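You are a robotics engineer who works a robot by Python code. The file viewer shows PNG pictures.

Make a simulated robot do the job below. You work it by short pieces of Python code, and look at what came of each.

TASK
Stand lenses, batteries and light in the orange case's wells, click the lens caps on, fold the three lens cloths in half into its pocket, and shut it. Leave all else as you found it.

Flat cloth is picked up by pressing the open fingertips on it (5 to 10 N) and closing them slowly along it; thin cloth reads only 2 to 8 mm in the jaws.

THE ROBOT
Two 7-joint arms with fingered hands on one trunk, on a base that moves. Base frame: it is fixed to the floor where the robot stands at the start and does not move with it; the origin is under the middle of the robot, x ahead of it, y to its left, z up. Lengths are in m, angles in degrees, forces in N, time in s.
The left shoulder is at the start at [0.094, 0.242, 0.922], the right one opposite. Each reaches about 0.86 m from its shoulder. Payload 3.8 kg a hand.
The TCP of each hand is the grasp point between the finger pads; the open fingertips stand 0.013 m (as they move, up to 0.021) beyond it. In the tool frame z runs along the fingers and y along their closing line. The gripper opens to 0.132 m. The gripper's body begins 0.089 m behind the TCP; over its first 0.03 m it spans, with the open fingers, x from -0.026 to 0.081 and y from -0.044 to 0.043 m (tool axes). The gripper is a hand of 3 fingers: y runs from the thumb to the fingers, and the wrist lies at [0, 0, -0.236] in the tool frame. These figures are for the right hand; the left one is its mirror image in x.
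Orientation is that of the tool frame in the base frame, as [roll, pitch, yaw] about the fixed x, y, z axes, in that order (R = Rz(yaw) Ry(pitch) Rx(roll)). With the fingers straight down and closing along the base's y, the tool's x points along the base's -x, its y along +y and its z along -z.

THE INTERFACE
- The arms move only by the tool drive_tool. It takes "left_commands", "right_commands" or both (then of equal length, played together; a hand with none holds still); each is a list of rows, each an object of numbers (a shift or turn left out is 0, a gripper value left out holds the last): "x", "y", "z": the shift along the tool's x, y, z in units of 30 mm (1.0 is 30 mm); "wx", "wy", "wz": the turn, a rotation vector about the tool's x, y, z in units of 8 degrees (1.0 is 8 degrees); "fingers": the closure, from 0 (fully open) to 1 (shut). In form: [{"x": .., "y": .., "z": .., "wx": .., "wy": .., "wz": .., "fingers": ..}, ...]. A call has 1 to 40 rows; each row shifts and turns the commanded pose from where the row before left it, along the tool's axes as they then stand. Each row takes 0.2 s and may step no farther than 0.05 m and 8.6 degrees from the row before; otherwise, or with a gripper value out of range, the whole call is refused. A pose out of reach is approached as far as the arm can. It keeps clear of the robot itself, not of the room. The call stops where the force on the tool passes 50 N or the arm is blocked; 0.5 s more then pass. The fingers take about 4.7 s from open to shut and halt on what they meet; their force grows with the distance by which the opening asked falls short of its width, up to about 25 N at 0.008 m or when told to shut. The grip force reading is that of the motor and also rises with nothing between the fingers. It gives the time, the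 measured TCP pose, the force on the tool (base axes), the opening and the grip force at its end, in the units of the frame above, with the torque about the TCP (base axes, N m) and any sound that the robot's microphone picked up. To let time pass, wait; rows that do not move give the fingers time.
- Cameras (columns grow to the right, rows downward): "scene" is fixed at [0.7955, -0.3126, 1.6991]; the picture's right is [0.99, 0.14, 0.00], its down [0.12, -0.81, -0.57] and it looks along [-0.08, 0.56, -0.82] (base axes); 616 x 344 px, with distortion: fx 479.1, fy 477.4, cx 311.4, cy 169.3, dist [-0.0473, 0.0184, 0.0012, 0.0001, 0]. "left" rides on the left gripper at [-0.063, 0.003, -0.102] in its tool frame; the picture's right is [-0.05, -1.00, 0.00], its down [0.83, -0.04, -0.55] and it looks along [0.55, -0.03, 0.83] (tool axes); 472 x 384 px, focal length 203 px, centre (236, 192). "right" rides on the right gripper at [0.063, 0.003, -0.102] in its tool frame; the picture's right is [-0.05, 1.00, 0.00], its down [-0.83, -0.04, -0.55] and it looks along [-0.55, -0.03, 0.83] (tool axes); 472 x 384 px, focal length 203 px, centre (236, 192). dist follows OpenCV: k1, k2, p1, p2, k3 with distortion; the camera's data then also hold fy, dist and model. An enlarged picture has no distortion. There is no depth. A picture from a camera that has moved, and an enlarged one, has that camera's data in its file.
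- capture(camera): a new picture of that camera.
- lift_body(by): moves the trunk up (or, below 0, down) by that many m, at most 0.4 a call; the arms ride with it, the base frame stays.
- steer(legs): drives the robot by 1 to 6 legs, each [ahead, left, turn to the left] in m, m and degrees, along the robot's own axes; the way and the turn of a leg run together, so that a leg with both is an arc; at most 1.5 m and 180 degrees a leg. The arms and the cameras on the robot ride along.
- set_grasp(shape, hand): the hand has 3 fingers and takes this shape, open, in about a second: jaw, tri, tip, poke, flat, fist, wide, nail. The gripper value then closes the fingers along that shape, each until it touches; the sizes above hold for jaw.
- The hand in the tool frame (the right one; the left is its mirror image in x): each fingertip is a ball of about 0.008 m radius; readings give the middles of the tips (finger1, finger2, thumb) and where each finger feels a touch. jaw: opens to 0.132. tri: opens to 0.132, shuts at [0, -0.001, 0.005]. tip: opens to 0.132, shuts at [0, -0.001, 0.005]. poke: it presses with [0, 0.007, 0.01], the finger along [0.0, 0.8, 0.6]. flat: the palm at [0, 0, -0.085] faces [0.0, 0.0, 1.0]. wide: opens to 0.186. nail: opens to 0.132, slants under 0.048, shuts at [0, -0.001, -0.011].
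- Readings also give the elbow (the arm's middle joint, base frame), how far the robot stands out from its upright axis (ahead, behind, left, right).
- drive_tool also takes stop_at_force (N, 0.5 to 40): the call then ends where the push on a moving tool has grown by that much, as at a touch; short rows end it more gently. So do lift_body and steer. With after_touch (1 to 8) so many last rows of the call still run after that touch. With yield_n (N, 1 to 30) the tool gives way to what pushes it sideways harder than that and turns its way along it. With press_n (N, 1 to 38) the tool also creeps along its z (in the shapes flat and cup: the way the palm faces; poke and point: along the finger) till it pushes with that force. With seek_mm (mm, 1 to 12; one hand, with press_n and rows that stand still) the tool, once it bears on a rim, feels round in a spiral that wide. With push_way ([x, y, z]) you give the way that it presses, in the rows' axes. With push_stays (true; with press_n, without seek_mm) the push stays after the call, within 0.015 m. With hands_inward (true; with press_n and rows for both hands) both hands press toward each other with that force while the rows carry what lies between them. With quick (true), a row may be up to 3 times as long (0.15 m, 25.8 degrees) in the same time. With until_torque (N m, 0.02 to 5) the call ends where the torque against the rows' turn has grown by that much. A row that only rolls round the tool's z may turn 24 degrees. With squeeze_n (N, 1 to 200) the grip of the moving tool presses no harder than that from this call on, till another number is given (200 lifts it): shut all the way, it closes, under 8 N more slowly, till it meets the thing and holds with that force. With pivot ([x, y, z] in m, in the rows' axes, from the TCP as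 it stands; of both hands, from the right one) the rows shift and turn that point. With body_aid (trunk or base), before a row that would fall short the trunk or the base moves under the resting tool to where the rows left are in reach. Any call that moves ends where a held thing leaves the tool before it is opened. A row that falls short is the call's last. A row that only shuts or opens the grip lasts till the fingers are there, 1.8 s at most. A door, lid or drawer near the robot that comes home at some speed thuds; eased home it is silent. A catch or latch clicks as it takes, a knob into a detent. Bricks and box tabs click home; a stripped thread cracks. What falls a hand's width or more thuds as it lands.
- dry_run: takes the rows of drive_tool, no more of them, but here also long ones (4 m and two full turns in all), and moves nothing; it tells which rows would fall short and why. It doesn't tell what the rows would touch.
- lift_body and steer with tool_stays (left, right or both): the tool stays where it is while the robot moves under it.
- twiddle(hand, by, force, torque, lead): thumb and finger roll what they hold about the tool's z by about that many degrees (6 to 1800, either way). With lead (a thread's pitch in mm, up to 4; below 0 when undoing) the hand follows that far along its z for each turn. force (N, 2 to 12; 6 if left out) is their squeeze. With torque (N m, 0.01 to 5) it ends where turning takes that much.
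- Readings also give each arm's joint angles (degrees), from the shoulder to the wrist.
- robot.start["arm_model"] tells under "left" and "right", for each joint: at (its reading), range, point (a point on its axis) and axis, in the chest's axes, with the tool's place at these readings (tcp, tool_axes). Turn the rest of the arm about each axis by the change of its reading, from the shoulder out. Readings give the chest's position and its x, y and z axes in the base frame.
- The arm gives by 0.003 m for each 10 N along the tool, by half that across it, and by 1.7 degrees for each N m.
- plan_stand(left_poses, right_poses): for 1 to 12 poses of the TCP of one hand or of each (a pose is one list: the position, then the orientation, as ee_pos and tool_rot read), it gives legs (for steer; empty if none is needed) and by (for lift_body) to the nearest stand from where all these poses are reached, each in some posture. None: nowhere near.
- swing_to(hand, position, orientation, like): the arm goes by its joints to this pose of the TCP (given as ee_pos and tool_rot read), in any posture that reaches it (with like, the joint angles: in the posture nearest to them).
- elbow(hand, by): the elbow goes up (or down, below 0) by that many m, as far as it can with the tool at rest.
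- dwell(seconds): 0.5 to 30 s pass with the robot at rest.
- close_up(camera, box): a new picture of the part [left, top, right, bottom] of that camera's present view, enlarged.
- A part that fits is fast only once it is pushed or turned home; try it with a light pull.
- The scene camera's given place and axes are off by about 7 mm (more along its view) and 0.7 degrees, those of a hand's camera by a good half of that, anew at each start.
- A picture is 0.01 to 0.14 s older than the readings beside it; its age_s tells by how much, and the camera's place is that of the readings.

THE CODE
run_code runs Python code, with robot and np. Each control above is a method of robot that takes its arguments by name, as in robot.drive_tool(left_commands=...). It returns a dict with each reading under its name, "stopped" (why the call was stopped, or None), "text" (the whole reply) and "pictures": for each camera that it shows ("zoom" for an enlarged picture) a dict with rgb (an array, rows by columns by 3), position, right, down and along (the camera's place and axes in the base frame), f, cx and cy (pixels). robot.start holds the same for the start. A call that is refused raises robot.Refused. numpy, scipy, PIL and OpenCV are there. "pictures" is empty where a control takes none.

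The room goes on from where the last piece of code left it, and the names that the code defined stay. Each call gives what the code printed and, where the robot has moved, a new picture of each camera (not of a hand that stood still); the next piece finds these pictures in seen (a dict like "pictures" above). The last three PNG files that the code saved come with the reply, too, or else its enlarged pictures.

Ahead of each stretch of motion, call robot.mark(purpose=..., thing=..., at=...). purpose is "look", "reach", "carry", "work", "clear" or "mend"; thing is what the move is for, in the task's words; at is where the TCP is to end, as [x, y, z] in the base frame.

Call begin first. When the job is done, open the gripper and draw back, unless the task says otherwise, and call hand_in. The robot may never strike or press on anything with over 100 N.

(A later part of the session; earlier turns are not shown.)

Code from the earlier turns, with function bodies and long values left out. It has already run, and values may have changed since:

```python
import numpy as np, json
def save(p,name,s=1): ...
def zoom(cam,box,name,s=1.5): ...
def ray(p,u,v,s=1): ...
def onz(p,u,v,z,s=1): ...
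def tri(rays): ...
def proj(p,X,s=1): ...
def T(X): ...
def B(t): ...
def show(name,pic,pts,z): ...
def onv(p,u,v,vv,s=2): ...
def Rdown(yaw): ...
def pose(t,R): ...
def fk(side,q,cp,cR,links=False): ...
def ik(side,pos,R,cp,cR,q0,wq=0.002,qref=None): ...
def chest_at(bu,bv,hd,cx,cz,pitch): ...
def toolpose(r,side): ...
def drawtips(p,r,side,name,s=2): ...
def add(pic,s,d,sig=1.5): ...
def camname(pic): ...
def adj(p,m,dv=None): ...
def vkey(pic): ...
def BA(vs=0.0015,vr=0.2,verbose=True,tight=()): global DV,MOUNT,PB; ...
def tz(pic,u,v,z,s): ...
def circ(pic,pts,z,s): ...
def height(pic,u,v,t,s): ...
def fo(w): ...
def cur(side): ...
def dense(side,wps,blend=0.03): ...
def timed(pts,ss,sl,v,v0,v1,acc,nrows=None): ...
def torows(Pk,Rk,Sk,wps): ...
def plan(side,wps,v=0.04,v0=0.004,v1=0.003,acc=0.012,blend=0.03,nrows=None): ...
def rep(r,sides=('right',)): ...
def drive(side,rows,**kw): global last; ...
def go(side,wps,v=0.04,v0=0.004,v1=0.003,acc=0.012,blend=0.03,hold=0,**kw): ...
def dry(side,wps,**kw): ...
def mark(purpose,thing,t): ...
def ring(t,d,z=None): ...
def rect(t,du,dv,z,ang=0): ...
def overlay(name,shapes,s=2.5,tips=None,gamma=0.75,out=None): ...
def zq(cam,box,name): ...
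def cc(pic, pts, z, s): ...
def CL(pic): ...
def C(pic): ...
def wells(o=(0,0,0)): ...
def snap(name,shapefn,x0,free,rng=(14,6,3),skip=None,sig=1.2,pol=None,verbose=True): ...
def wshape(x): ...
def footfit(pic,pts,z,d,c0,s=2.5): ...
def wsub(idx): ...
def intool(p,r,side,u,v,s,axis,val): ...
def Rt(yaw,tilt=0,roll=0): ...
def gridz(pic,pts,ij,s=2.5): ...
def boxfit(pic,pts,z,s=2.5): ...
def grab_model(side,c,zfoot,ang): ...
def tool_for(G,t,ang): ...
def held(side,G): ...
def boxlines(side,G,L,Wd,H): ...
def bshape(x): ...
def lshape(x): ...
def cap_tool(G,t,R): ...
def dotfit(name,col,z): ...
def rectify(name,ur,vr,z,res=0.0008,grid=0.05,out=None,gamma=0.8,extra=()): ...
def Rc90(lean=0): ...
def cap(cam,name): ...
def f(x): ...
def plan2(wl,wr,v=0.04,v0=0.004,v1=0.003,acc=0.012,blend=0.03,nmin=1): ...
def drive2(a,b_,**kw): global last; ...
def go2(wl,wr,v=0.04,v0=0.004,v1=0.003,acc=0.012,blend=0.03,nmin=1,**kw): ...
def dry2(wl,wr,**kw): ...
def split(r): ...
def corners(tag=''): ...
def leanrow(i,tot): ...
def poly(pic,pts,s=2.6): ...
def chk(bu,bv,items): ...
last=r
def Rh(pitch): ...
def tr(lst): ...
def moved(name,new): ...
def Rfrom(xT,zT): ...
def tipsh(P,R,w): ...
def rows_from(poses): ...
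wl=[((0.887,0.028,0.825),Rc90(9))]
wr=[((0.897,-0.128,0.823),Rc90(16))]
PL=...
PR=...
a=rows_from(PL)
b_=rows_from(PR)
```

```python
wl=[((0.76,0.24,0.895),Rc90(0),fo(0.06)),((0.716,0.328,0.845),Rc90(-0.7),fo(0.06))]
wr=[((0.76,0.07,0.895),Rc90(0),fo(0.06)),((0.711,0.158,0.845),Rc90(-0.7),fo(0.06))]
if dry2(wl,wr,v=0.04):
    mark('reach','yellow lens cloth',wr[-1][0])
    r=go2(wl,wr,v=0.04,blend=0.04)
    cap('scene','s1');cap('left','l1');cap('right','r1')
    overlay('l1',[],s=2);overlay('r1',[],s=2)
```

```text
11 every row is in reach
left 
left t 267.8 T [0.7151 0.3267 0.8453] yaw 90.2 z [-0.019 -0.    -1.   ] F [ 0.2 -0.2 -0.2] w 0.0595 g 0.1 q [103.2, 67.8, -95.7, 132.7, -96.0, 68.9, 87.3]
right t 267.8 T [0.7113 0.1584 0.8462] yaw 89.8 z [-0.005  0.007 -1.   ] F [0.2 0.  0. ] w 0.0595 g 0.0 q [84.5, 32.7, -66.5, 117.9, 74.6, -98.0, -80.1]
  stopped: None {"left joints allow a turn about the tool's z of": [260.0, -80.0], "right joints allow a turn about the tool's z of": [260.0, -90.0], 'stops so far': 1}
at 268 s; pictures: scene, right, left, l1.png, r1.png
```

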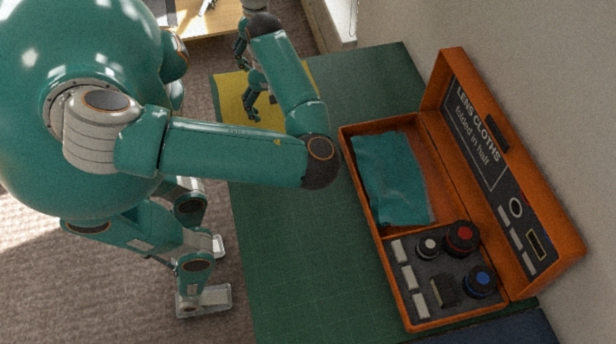

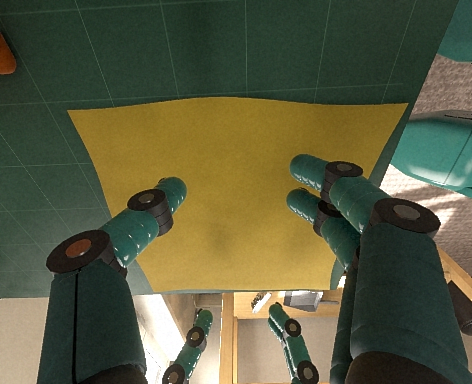

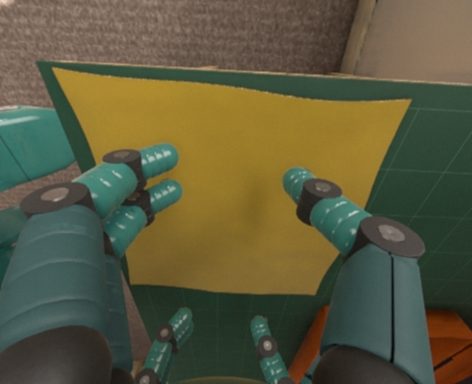

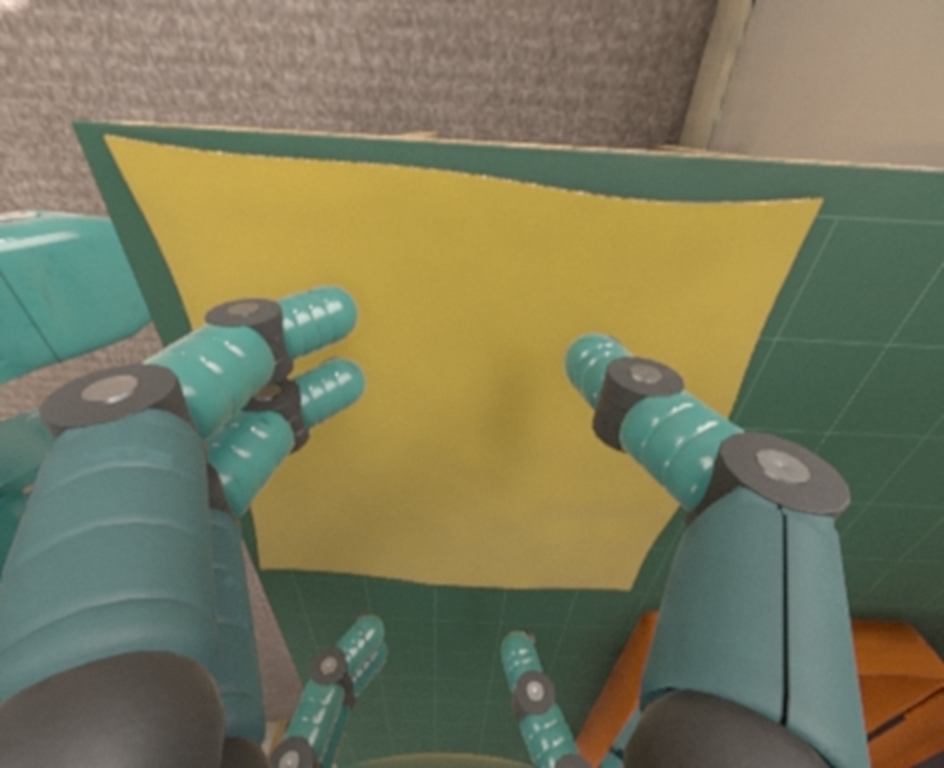

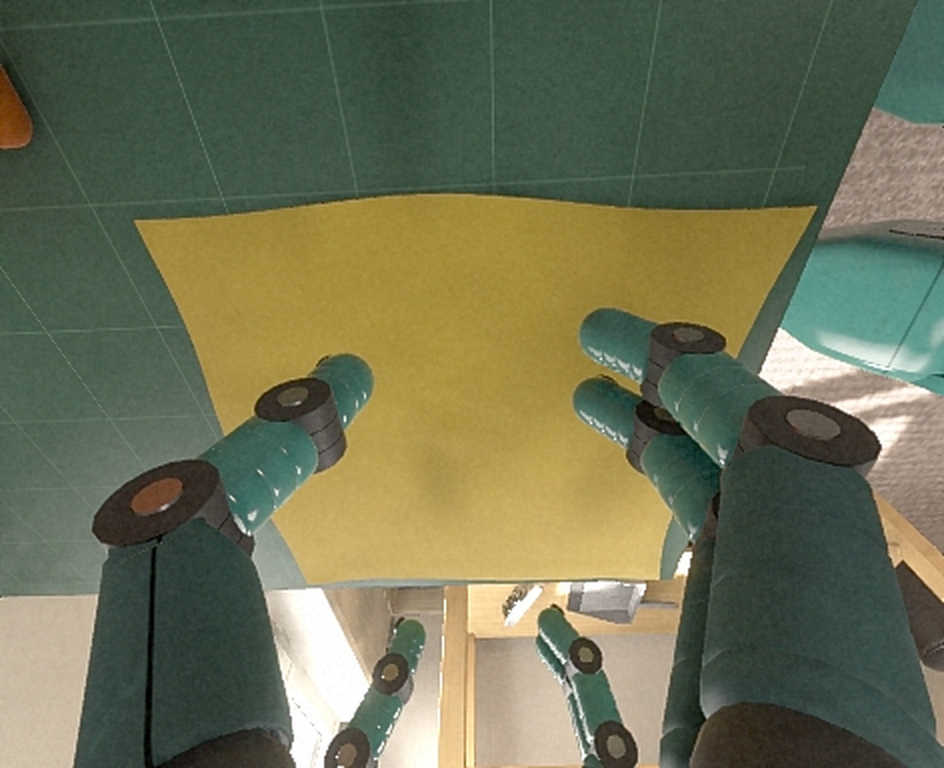

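```python
print('right cam',[tz('r1',x,y,0.786,2) for x,y in((135,220),(455,194),(817,206),(185,325),(775,285))])
print('left cam',[tz('l1',x,y,0.786,2) for x,y in((105,135),(470,174),(823,198),(190,325),(750,370))])
print('tri',tr([('r1',135,220,2),('l1',631,590,2)]),tr([('r1',817,206,2),('l1',261,569,2)]),tr([('r1',309,583,2),('l1',823,198,2)]),tr([('r1',659,579,2),('l1',105,135,2)]))
```

```text
right cam [array([0.834 , 0.1191, 0.786 ]), array([0.7158, 0.1162, 0.786 ]), array([0.584 , 0.1268, 0.786 ]), array([0.8347, 0.1616, 0.786 ]), array([0.5882, 0.1566, 0.786 ])]
left cam [array([0.5902, 0.3749, 0.786 ]), array([0.7143, 0.3691, 0.786 ]), array([0.8407, 0.3675, 0.786 ]), array([0.5953, 0.3046, 0.786 ]), array([0.8452, 0.2956, 0.786 ])]
tri (array([0.835 , 0.1189, 0.7879]), array([0.0019, 0.0019])) (array([0.5853, 0.1263, 0.7887]), array([0.0007, 0.0007])) (array([0.8405, 0.3673, 0.7839]), array([0.0015, 0.0015])) (array([0.5889, 0.3748, 0.7844]), array([0., 0.]))
at 268 s; pictures: none, as the robot has not moved
```

```python
wl=[((0.7175,0.329,0.802),Rc90(-0.7),fo(0.062))]
wr=[((0.711,0.156,0.802),Rc90(-0.7),fo(0.062))]
mark('reach','yellow lens cloth',(0.711,0.156,0.797))
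r=go2(wl,wr,v=0.012,acc=0.004)
tq0={s:np.array(r[s+'_wrist_torque']) for s in('left','right')}
mark('work','yellow lens cloth',(0.711,0.156,0.797))
r=drive2([{'x':0.0}]*6,[{'x':0.0}]*6,press_n=8)
split(r)
```

```text
left t 269.4 T [0.718  0.3293 0.802 ] yaw 89.8 z [-0.012 -0.003 -1.   ] F [0.  0.1 0.2] w 0.0612 g 0.0 q [97.7, 65.2, -97.7, 130.0, -103.3, 66.3, 87.8]
right t 269.4 T [0.7107 0.1559 0.8018] yaw 90.3 z [-0.017 -0.    -1.   ] F [0.1 0.6 0. ] w 0.0612 g 0.2 q [80.9, 32.1, -70.5, 115.3, 69.7, -94.4, -82.9]
  stopped: None {"left joints allow a turn about the tool's z of": [260.0, -80.0], "right joints allow a turn about the tool's z of": [260.0, -90.0], 'stops so far': 1}
left t 271.1 T [0.7179 0.329  0.7984] yaw 89.8 z [-0.007 -0.003 -1.   ] F [ 0.   1.7 10.5] w 0.0614 g 0.0 q [97.1, 64.9, -97.8, 129.8, -104.3, 66.2, 88.1]
right t 271.1 T [0.7106 0.1561 0.7961] yaw 90.3 z [-0.012  0.002 -1.   ] F [ 0.7 -1.2  7.5] w 0.0617 g 0.0 q [80.4, 32.0, -71.1, 115.0, 68.7, -93.9, -83.1]
  stopped: None {'left_mean force': [-0.52, 0.97, 6.68], 'right_mean force': [0.76, -0.83, 5.74], "left joints allow a turn about the tool's z of": [270.0, -90.0], "right joints allow a turn about the tool's z of": [260.0, -90.0], 'stops so far': 1}
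left tq [ 0.0891  0.0074 -0.02  ] thumb-fingers N -0.2 [[-0.0113, 0.039, 0.0052], [0.0121, 0.0392, 0.0047], [0.0002, -0.0402, 0.004]]
right tq [-0.0074 -0.0724 -0.01  ] thumb-fingers N 1.9 [[0.0124, 0.0375, 0.0054], [-0.0122, 0.0391, 0.0051], [0.0002, -0.0391, 0.0043]]
at 271 s; pictures: scene, right, left
```

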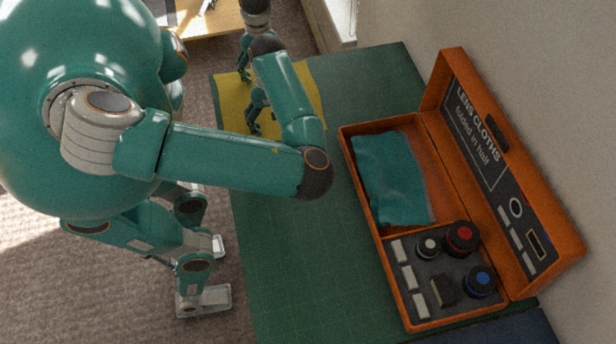

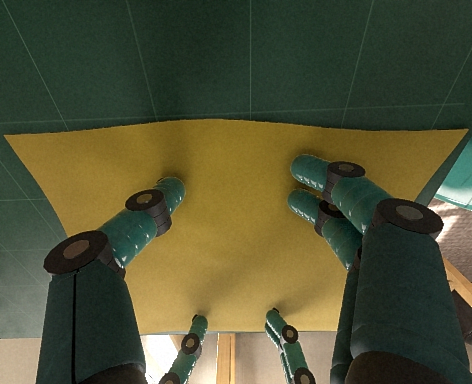

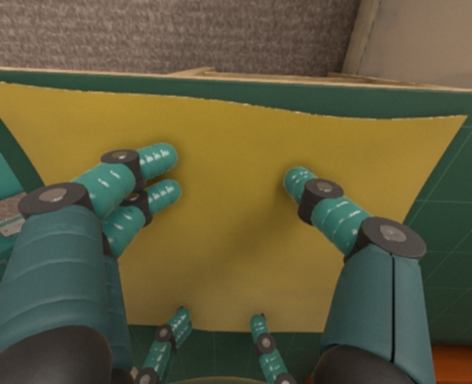

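```python
fs=np.linspace(fo(0.062),1.0,13)[1:]
mk=lambda tot:[{'fingers':float(f),'wx':tot/8/12} for f in fs]+[{'fingers':1.0}]*2
r=drive2(mk(-1.2),mk(-1.0),press_n=8,squeeze_n=20)
split(r)
cap('left','l1');cap('right','r1')
overlay('l1',[],s=2);overlay('r1',[],s=2)
```

```text
left t 274.4 T [0.7175 0.3292 0.7969] yaw 89.6 z [-0.026  0.    -1.   ] F [-1.9 -0.6  9.3] w 0.007 g 20.0 q [96.9, 64.6, -97.6, 128.8, -102.8, 66.3, 86.7]
right t 274.4 T [0.7091 0.1569 0.7945] yaw 90.0 z [-0.031  0.    -1.   ] F [-3.3 -0.4  8.6] w 0.0091 g 19.9 q [80.3, 31.7, -71.0, 114.1, 69.7, -93.8, -83.5]
  stopped: None {'left_mean force': [-1.4, -0.21, 10.25], 'right_mean force': [-2.22, -0.85, 9.42], "left joints allow a turn about the tool's z of": [260.0, -90.0], "right joints allow a turn about the tool's z of": [260.0, -90.0], 'stops so far': 1}
left tq [0.1077 0.     0.    ] thumb-fingers N -0.0 [[-0.0118, 0.0048, 0.002], [0.0122, 0.0079, 0.0031], [0.0003, -0.0028, -0.0004]]
right tq [ 0.0817  0.1504 -0.02  ] thumb-fingers N -12.0 [[0.0117, 0.0097, 0.0034], [-0.012, 0.007, 0.0025], [0.0011, -0.0027, -0.0004]]
at 275 s; pictures: scene, right, left, l1.png, r1.png
```

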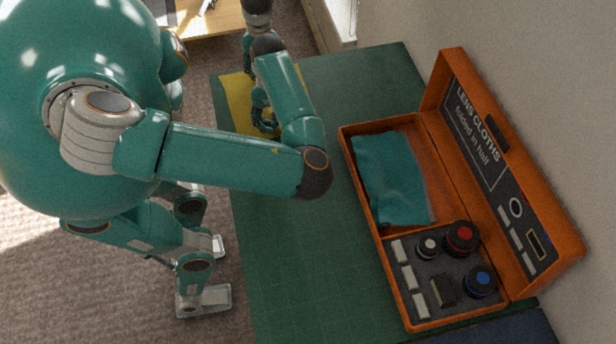

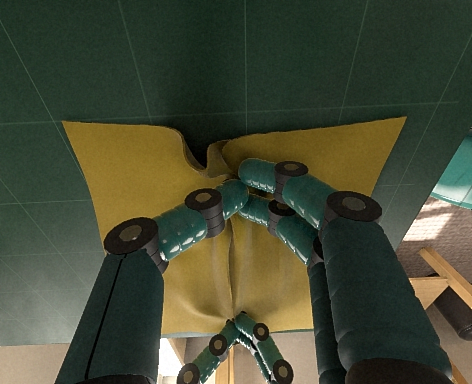

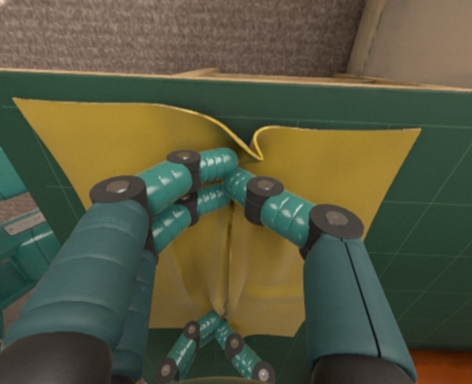

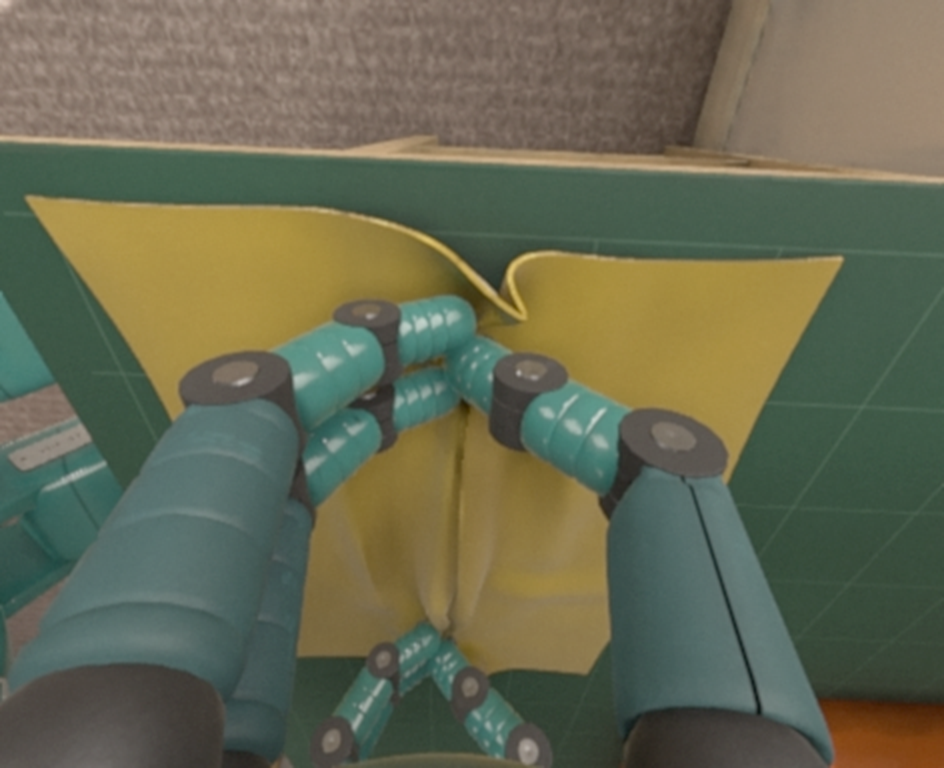

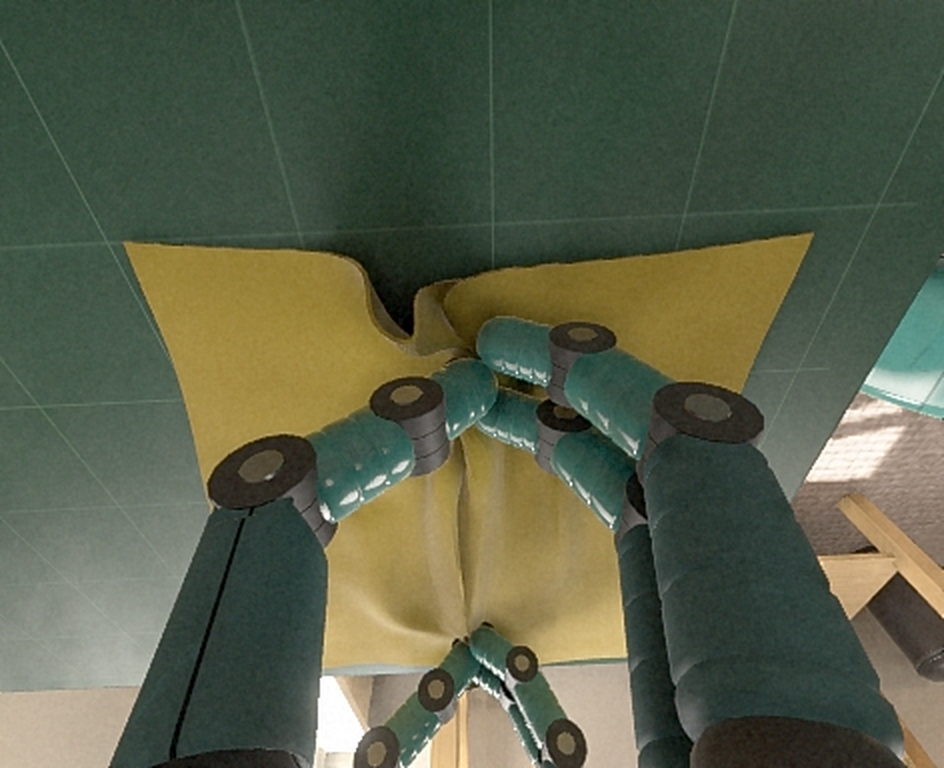

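```python
zq('right',[165,115,295,225],'zr');zq('right',[175,210,295,340],'zr2');zq('left',[170,195,290,335],'zl')
for n in('zr','zr2','zl'):overlay(n,[],s=2,gamma=0.6)
print('right cam',[tz('r1',x,y,0.786,2) for x,y in((124,241),(813,234))])
print('left cam',[tz('l1',x,y,0.786,2) for x,y in((27,196),(841,257))])
```

```text
right cam [array([0.7943, 0.1133, 0.786 ]), array([0.6186, 0.1205, 0.786 ])]
left cam [array([0.6043, 0.3669, 0.786 ]), array([0.8174, 0.3606, 0.786 ])]
at 275 s; pictures: zr.png, zr2.png, zl.png
```

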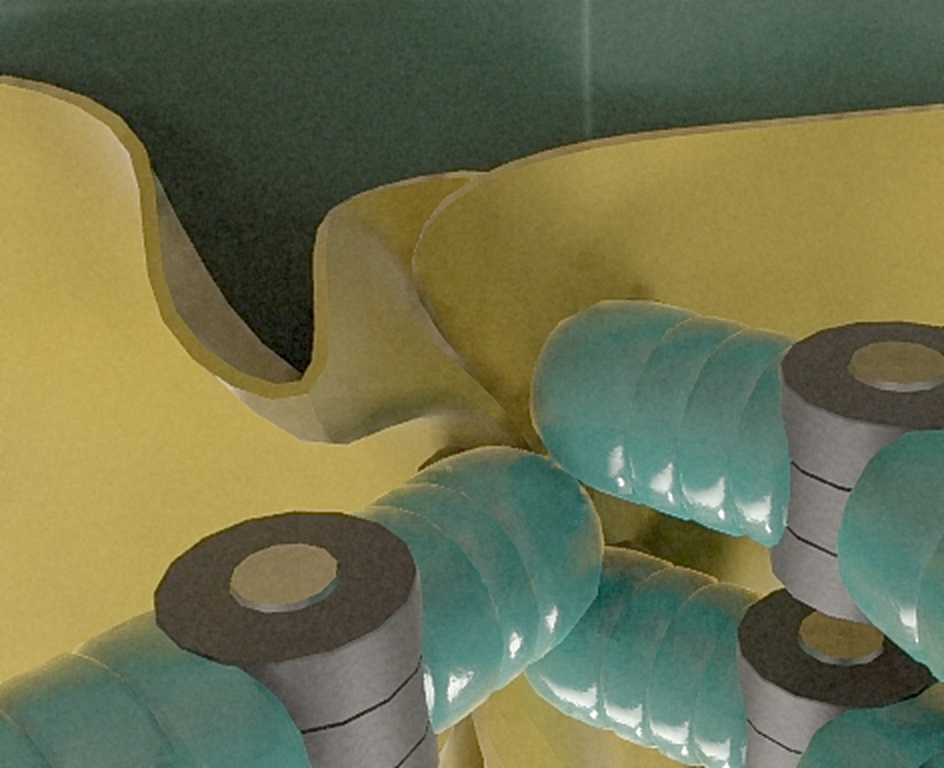

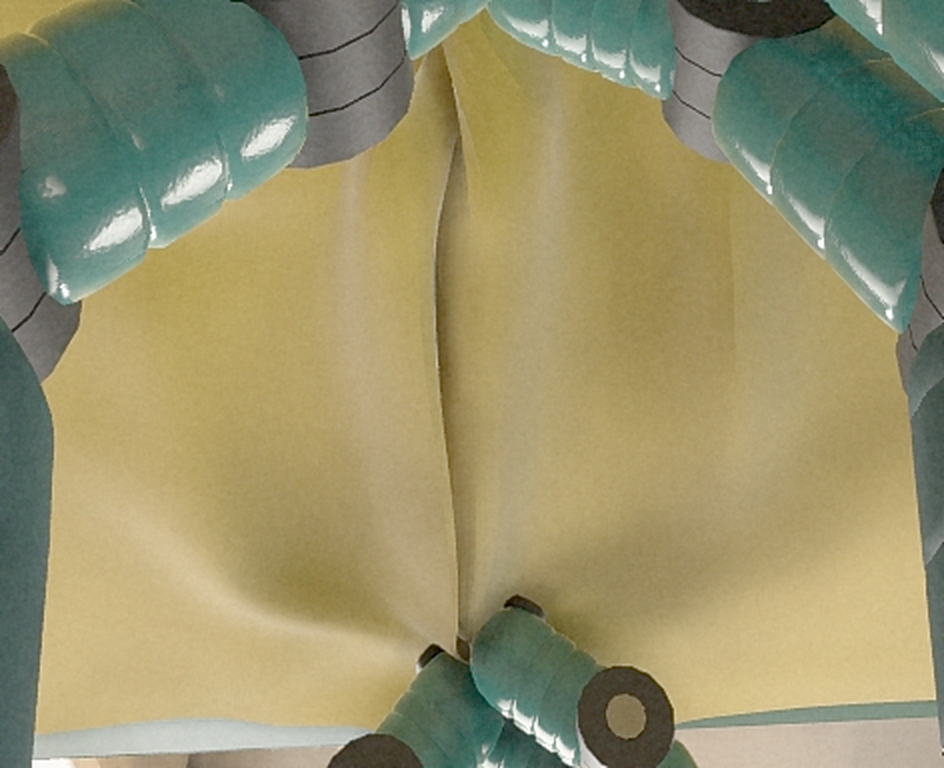

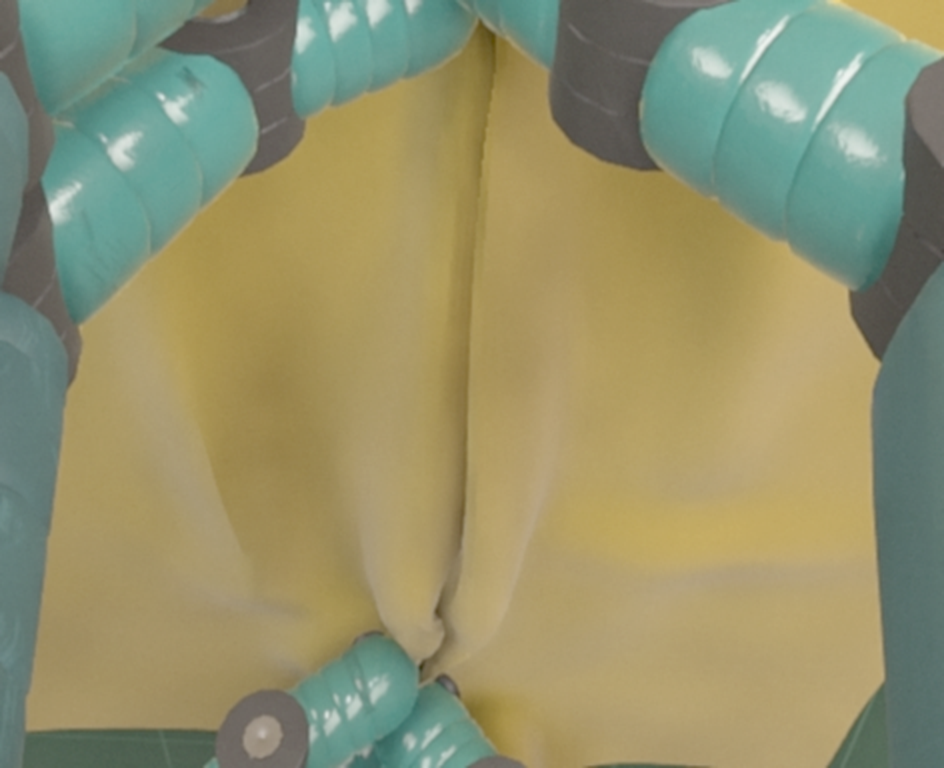

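```python
wl=[((0.7175,0.328,0.82),Rc90(-1)),((0.722,0.322,0.88),Rc90(0)),((0.735,0.305,0.955),Rc90(0))]
wr=[((0.7095,0.158,0.818),Rc90(-1)),((0.718,0.156,0.88),Rc90(0)),((0.735,0.140,0.955),Rc90(0))]
mark('work','yellow lens cloth',wr[-1][0])
r=go2(wl,wr,v=0.008,v0=0.002,v1=0.002,acc=0.001)
print(r['left_fingertips'],r['right_fingertips'])
cap('scene','s1');cap('left','l1');cap('right','r1')
overlay('s1',[],s=2.2);overlay('l1',[],s=2);overlay('r1',[],s=2)
```

```text
left t 280.2 T [0.7363 0.3056 0.9511] yaw 90.4 z [-0.005 -0.004 -1.   ] F [-0.1 -0.3 -0.3] w 0.0 g 19.8 q [113.3, 68.9, -85.7, 129.1, -78.8, 78.2, 83.2]
right t 280.2 T [0.7364 0.1397 0.952 ] yaw 90.1 z [-0.003 -0.005 -1.   ] F [-0.2  0.1 -0.1] w 0.0 g 19.9 q [98.9, 40.3, -62.7, 116.8, 92.1, -98.8, -82.6]
  stopped: None {"left joints allow a turn about the tool's z of": [250.0, -90.0], "right joints allow a turn about the tool's z of": [250.0, -90.0], 'stops so far': 1}
[[-0.0118, 0.0019, 0.0016], [0.0124, 0.0002, 0.0013], [0.0001, 0.001, -0.0014]] [[0.012, 0.0018, 0.003], [-0.0117, 0.0027, 0.0029], [-0.0005, 0.0017, 0.0]]
at 280 s; pictures: scene, right, left, s1.png, l1.png, r1.png
```

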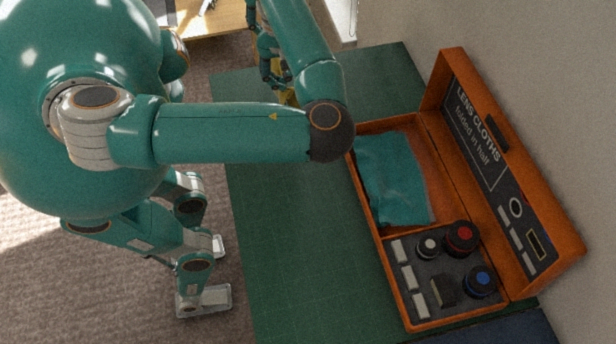

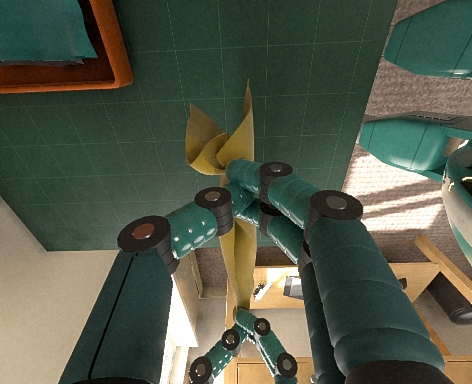

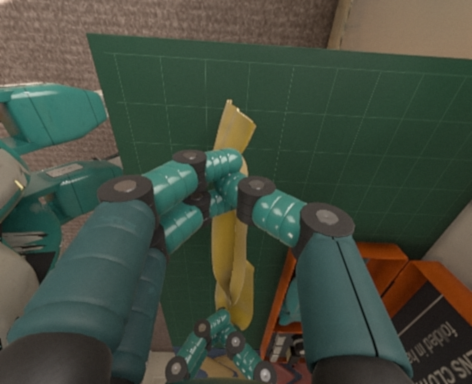

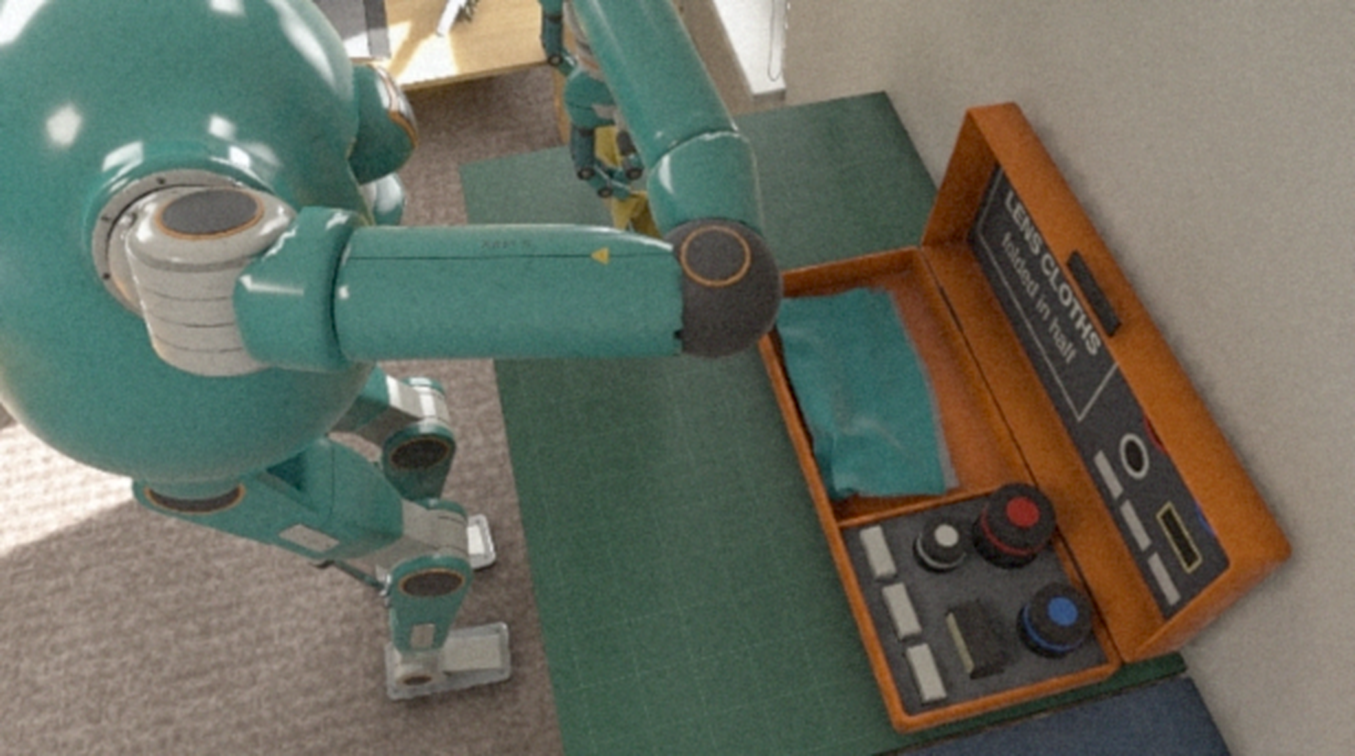

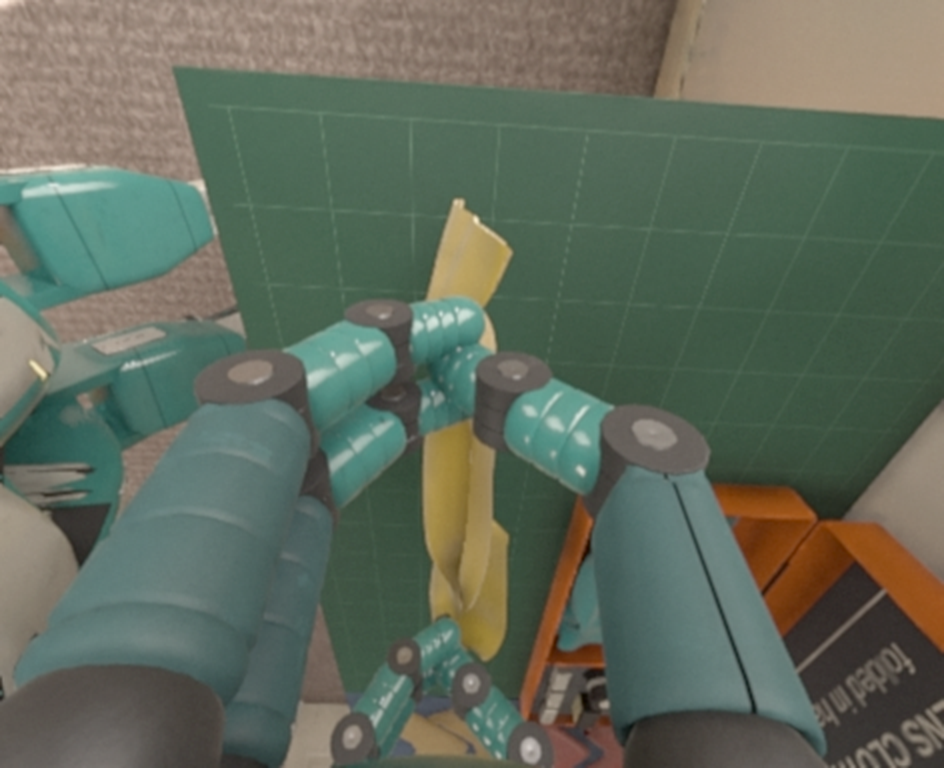

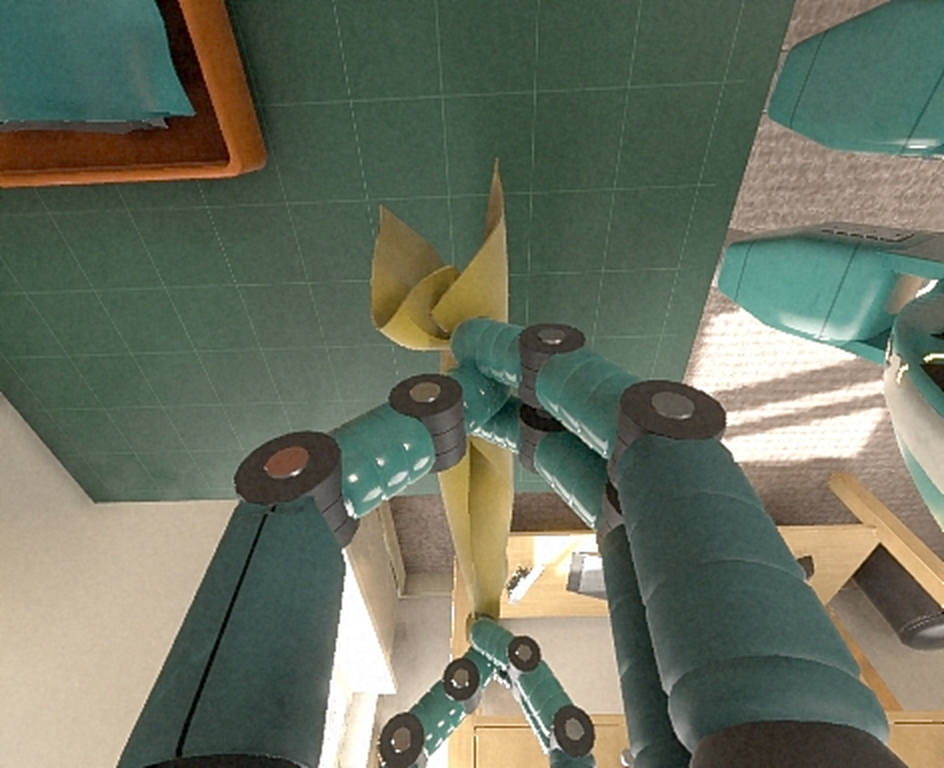

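```python
print(cur('left')[0],cur('right')[0],last['t'])
zq('right',[170,70,290,200],'zr');zq('right',[200,210,290,340],'zr2');zq('left',[190,200,290,350],'zl')
for n in('zr','zr2','zl'):overlay(n,[],s=2,gamma=0.6)
```

```text
[0.7363 0.3056 0.9511] [0.7364 0.1397 0.952 ] 280.2
at 280 s; pictures: zr.png, zr2.png, zl.png
```

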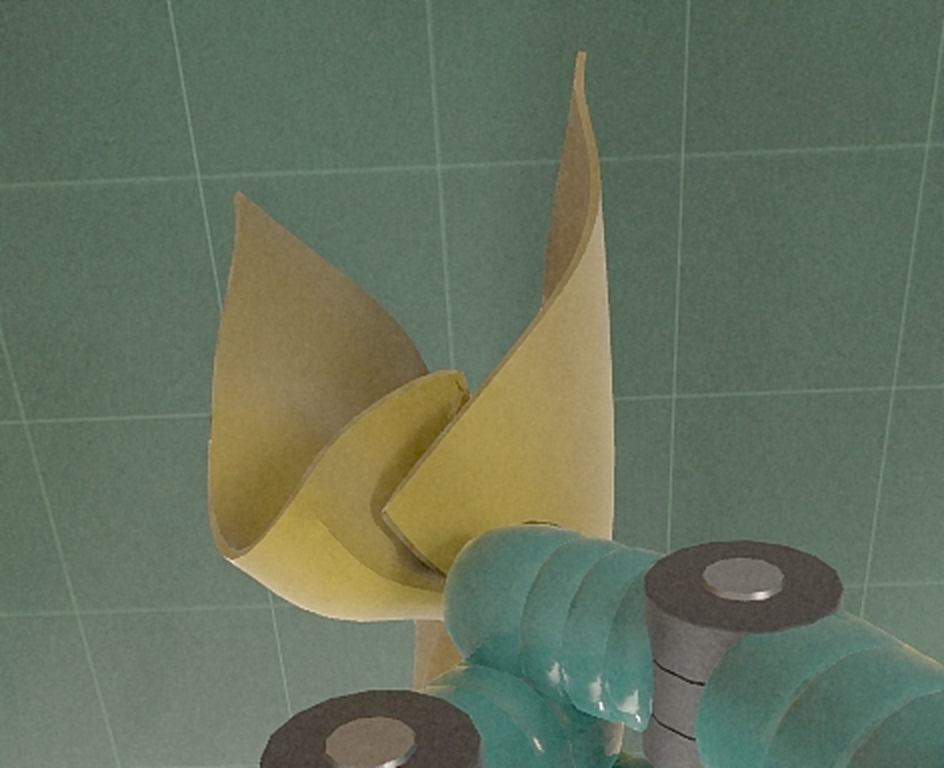

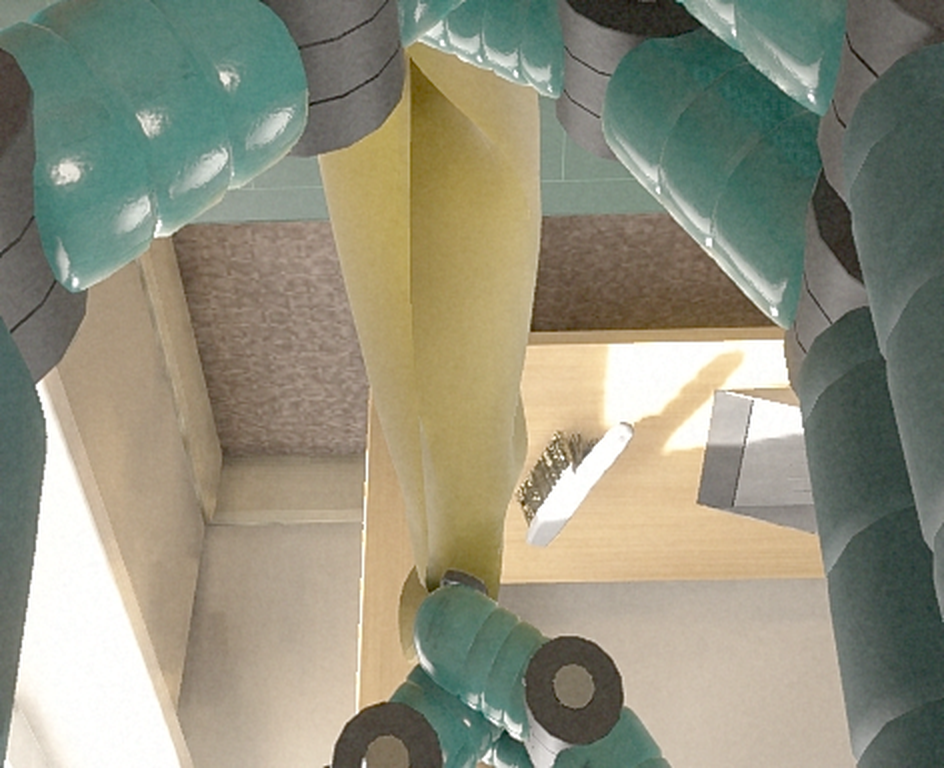

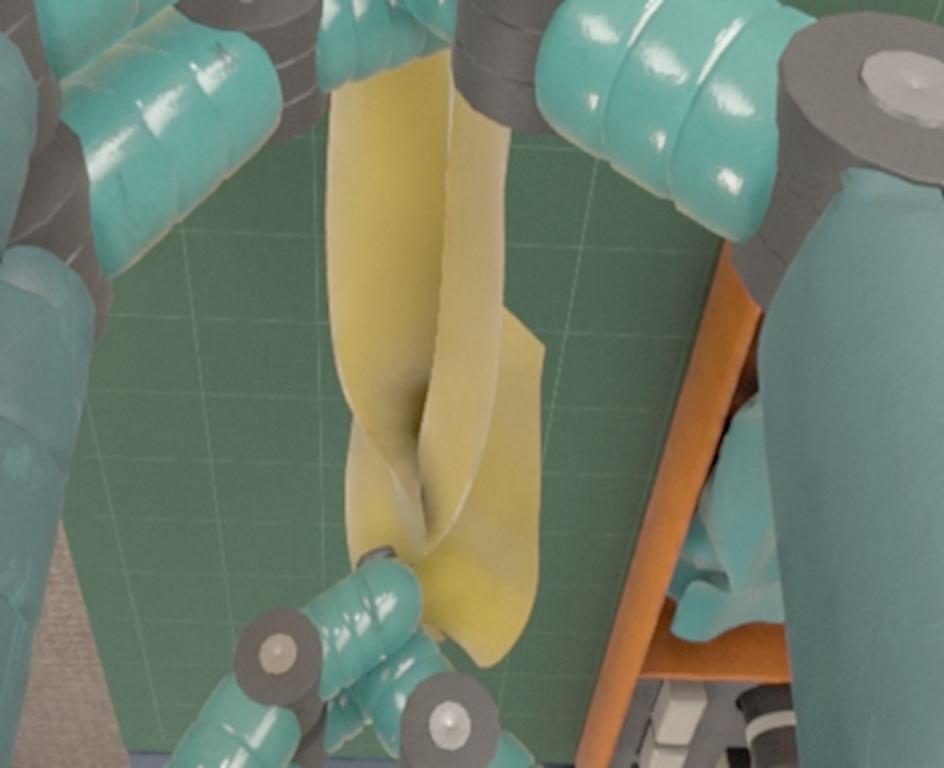

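```python
wl=[((0.745,0.20,0.962),Rc90(0)),((0.77,0.075,0.972),Rc90(2)),((0.815,0.032,0.975),Rc90(5))]
wr=[((0.745,0.038,0.962),Rc90(0)),((0.77,-0.087,0.972),Rc90(2)),((0.815,-0.130,0.975),Rc90(5))]
kw=dict(v=0.012,v0=0.0015,v1=0.0015,acc=0.0012,blend=0.04)
if dry2(wl,wr,**kw):
    mark('carry','yellow lens cloth',wr[-1][0])
    r=go2(wl,wr,**kw)
    print(r['left_fingertips'],r['right_fingertips'])
    cap('scene','s1');cap('left','l1');cap('right','r1');zq('scene',[320,130,400,220],'zs')
    overlay('zs',[],s=2);overlay('l1',[],s=2);overlay('r1',[],s=2)
```

```text
33 every row is in reach
left 
left t 287.2 T [0.8142 0.0318 0.9748] yaw 90.0 z [ 0.087 -0.003 -0.996] F [-0.1  0.  -0.3] w 0.0 g 20.0 q [124.0, 19.5, -84.7, 79.5, -77.5, 81.8, 84.9]
right t 287.2 T [ 0.8155 -0.1306  0.9744] yaw 90.1 z [ 0.087  0.    -0.996] F [0.2 0.3 0.1] w 0.0 g 20.2 q [82.0, 84.3, -51.3, 117.2, 94.6, -92.0, -126.3]
  stopped: None {"left joints allow a turn about the tool's z of": [250.0, -90.0], "right joints allow a turn about the tool's z of": [300.0, -40.0], 'stops so far': 1}
[[-0.0118, 0.0019, 0.0016], [0.0124, 0.0002, 0.0013], [0.0001, 0.001, -0.0014]] [[0.012, 0.0018, 0.003], [-0.0117, 0.0027, 0.0029], [-0.0005, 0.0017, 0.0]]
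at 288 s; pictures: scene, right, left, zs.png, l1.png, r1.png
```

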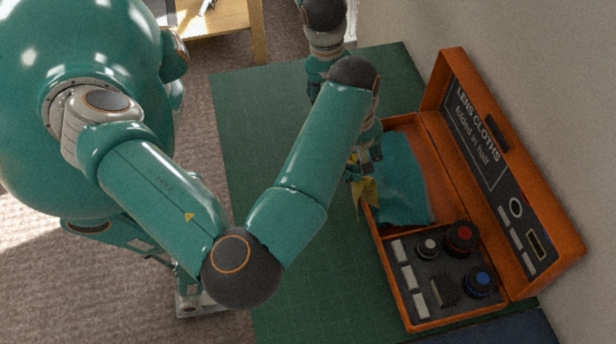

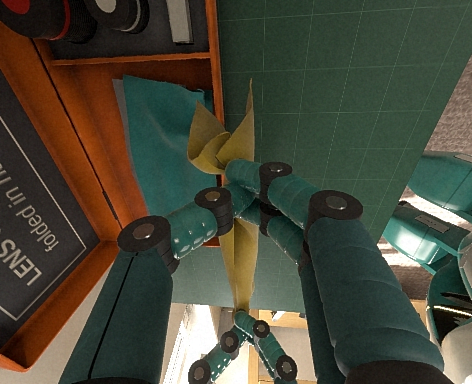

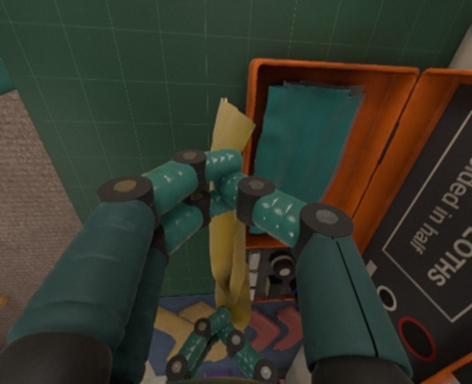

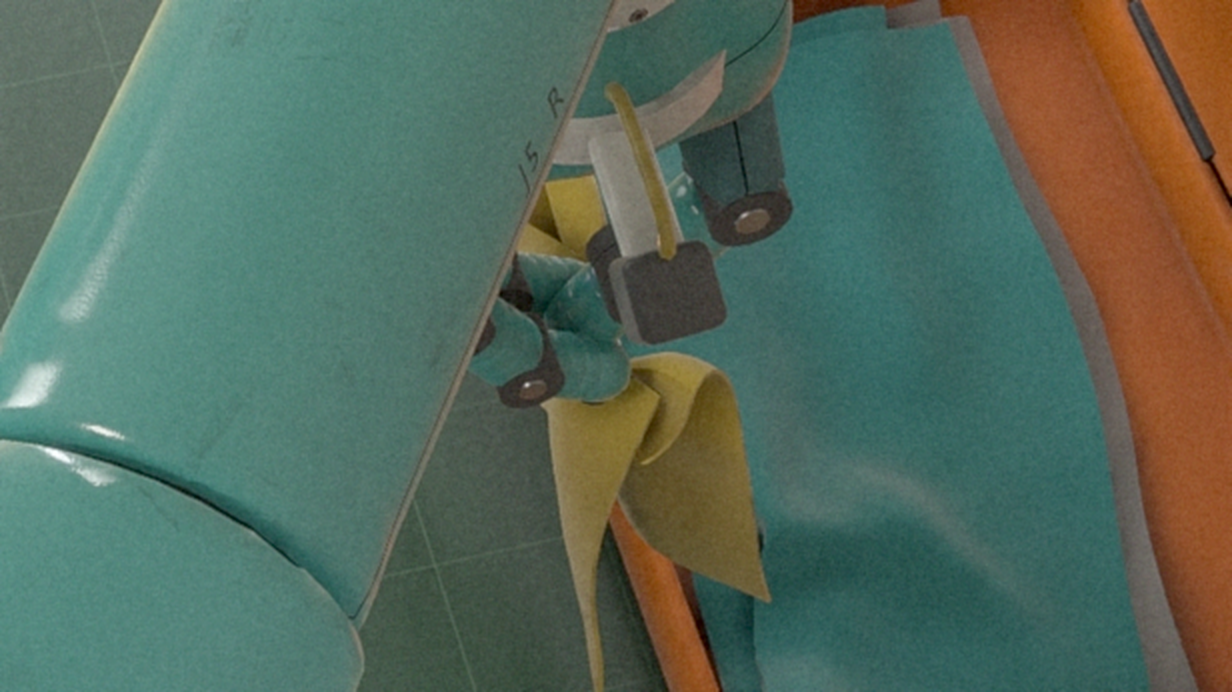

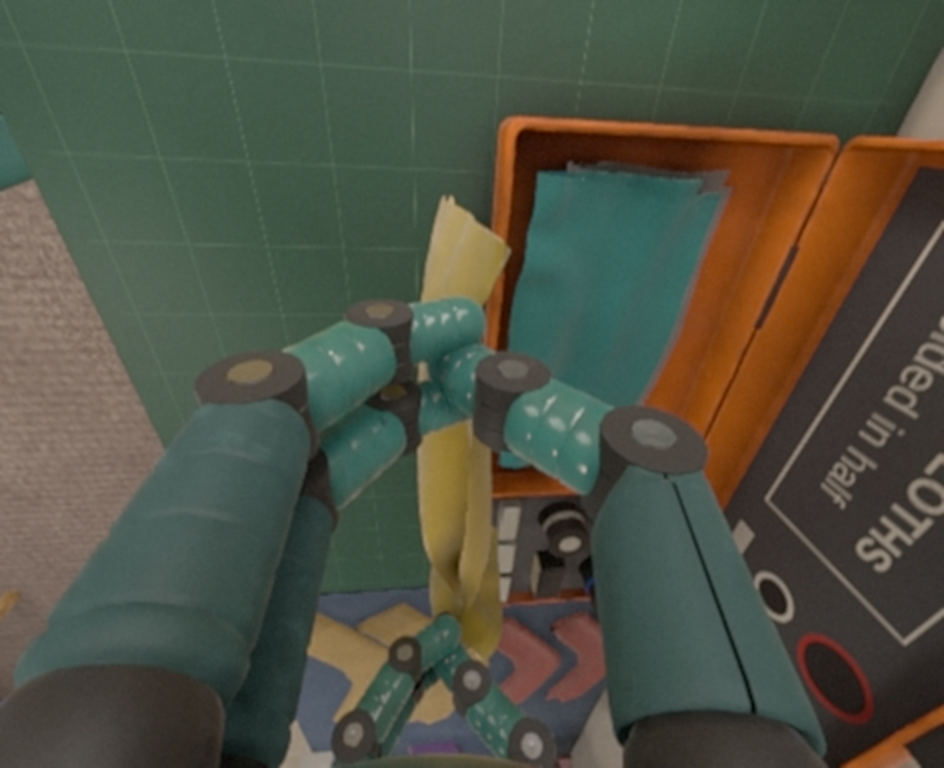

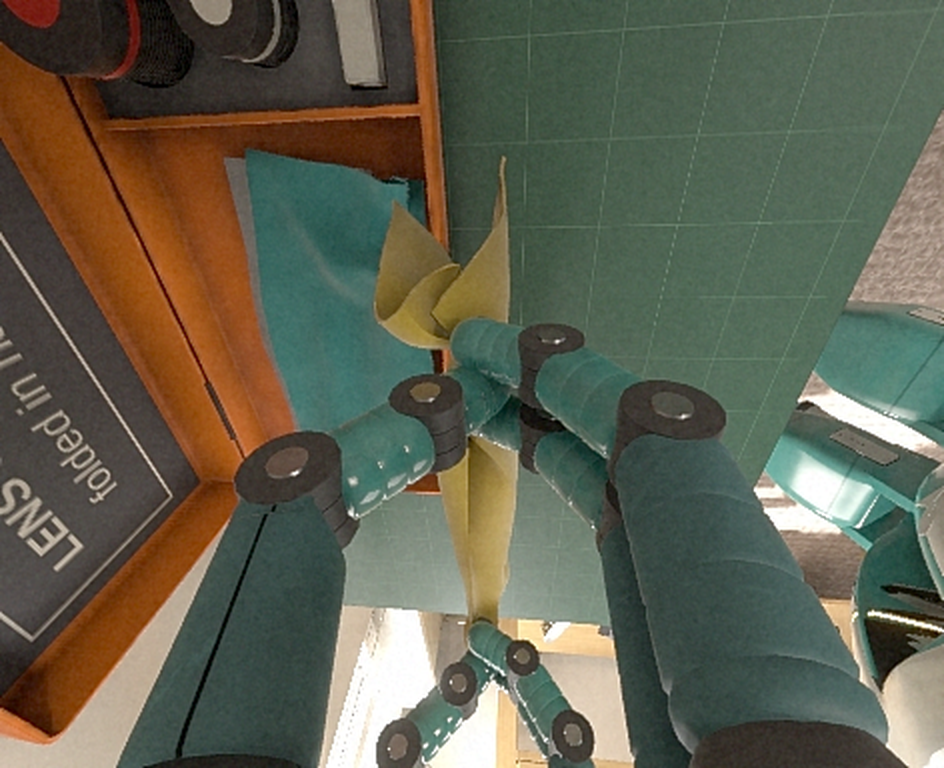

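```python
zq('scene',[335,160,395,230],'zs');zq('right',[170,70,290,200],'zr');zq('left',[190,85,280,170],'zl')
for n in('zs','zr','zl'):overlay(n,[],s=2,gamma=0.6)
```

```text
at 288 s; pictures: zs.png, zr.png, zl.png
```

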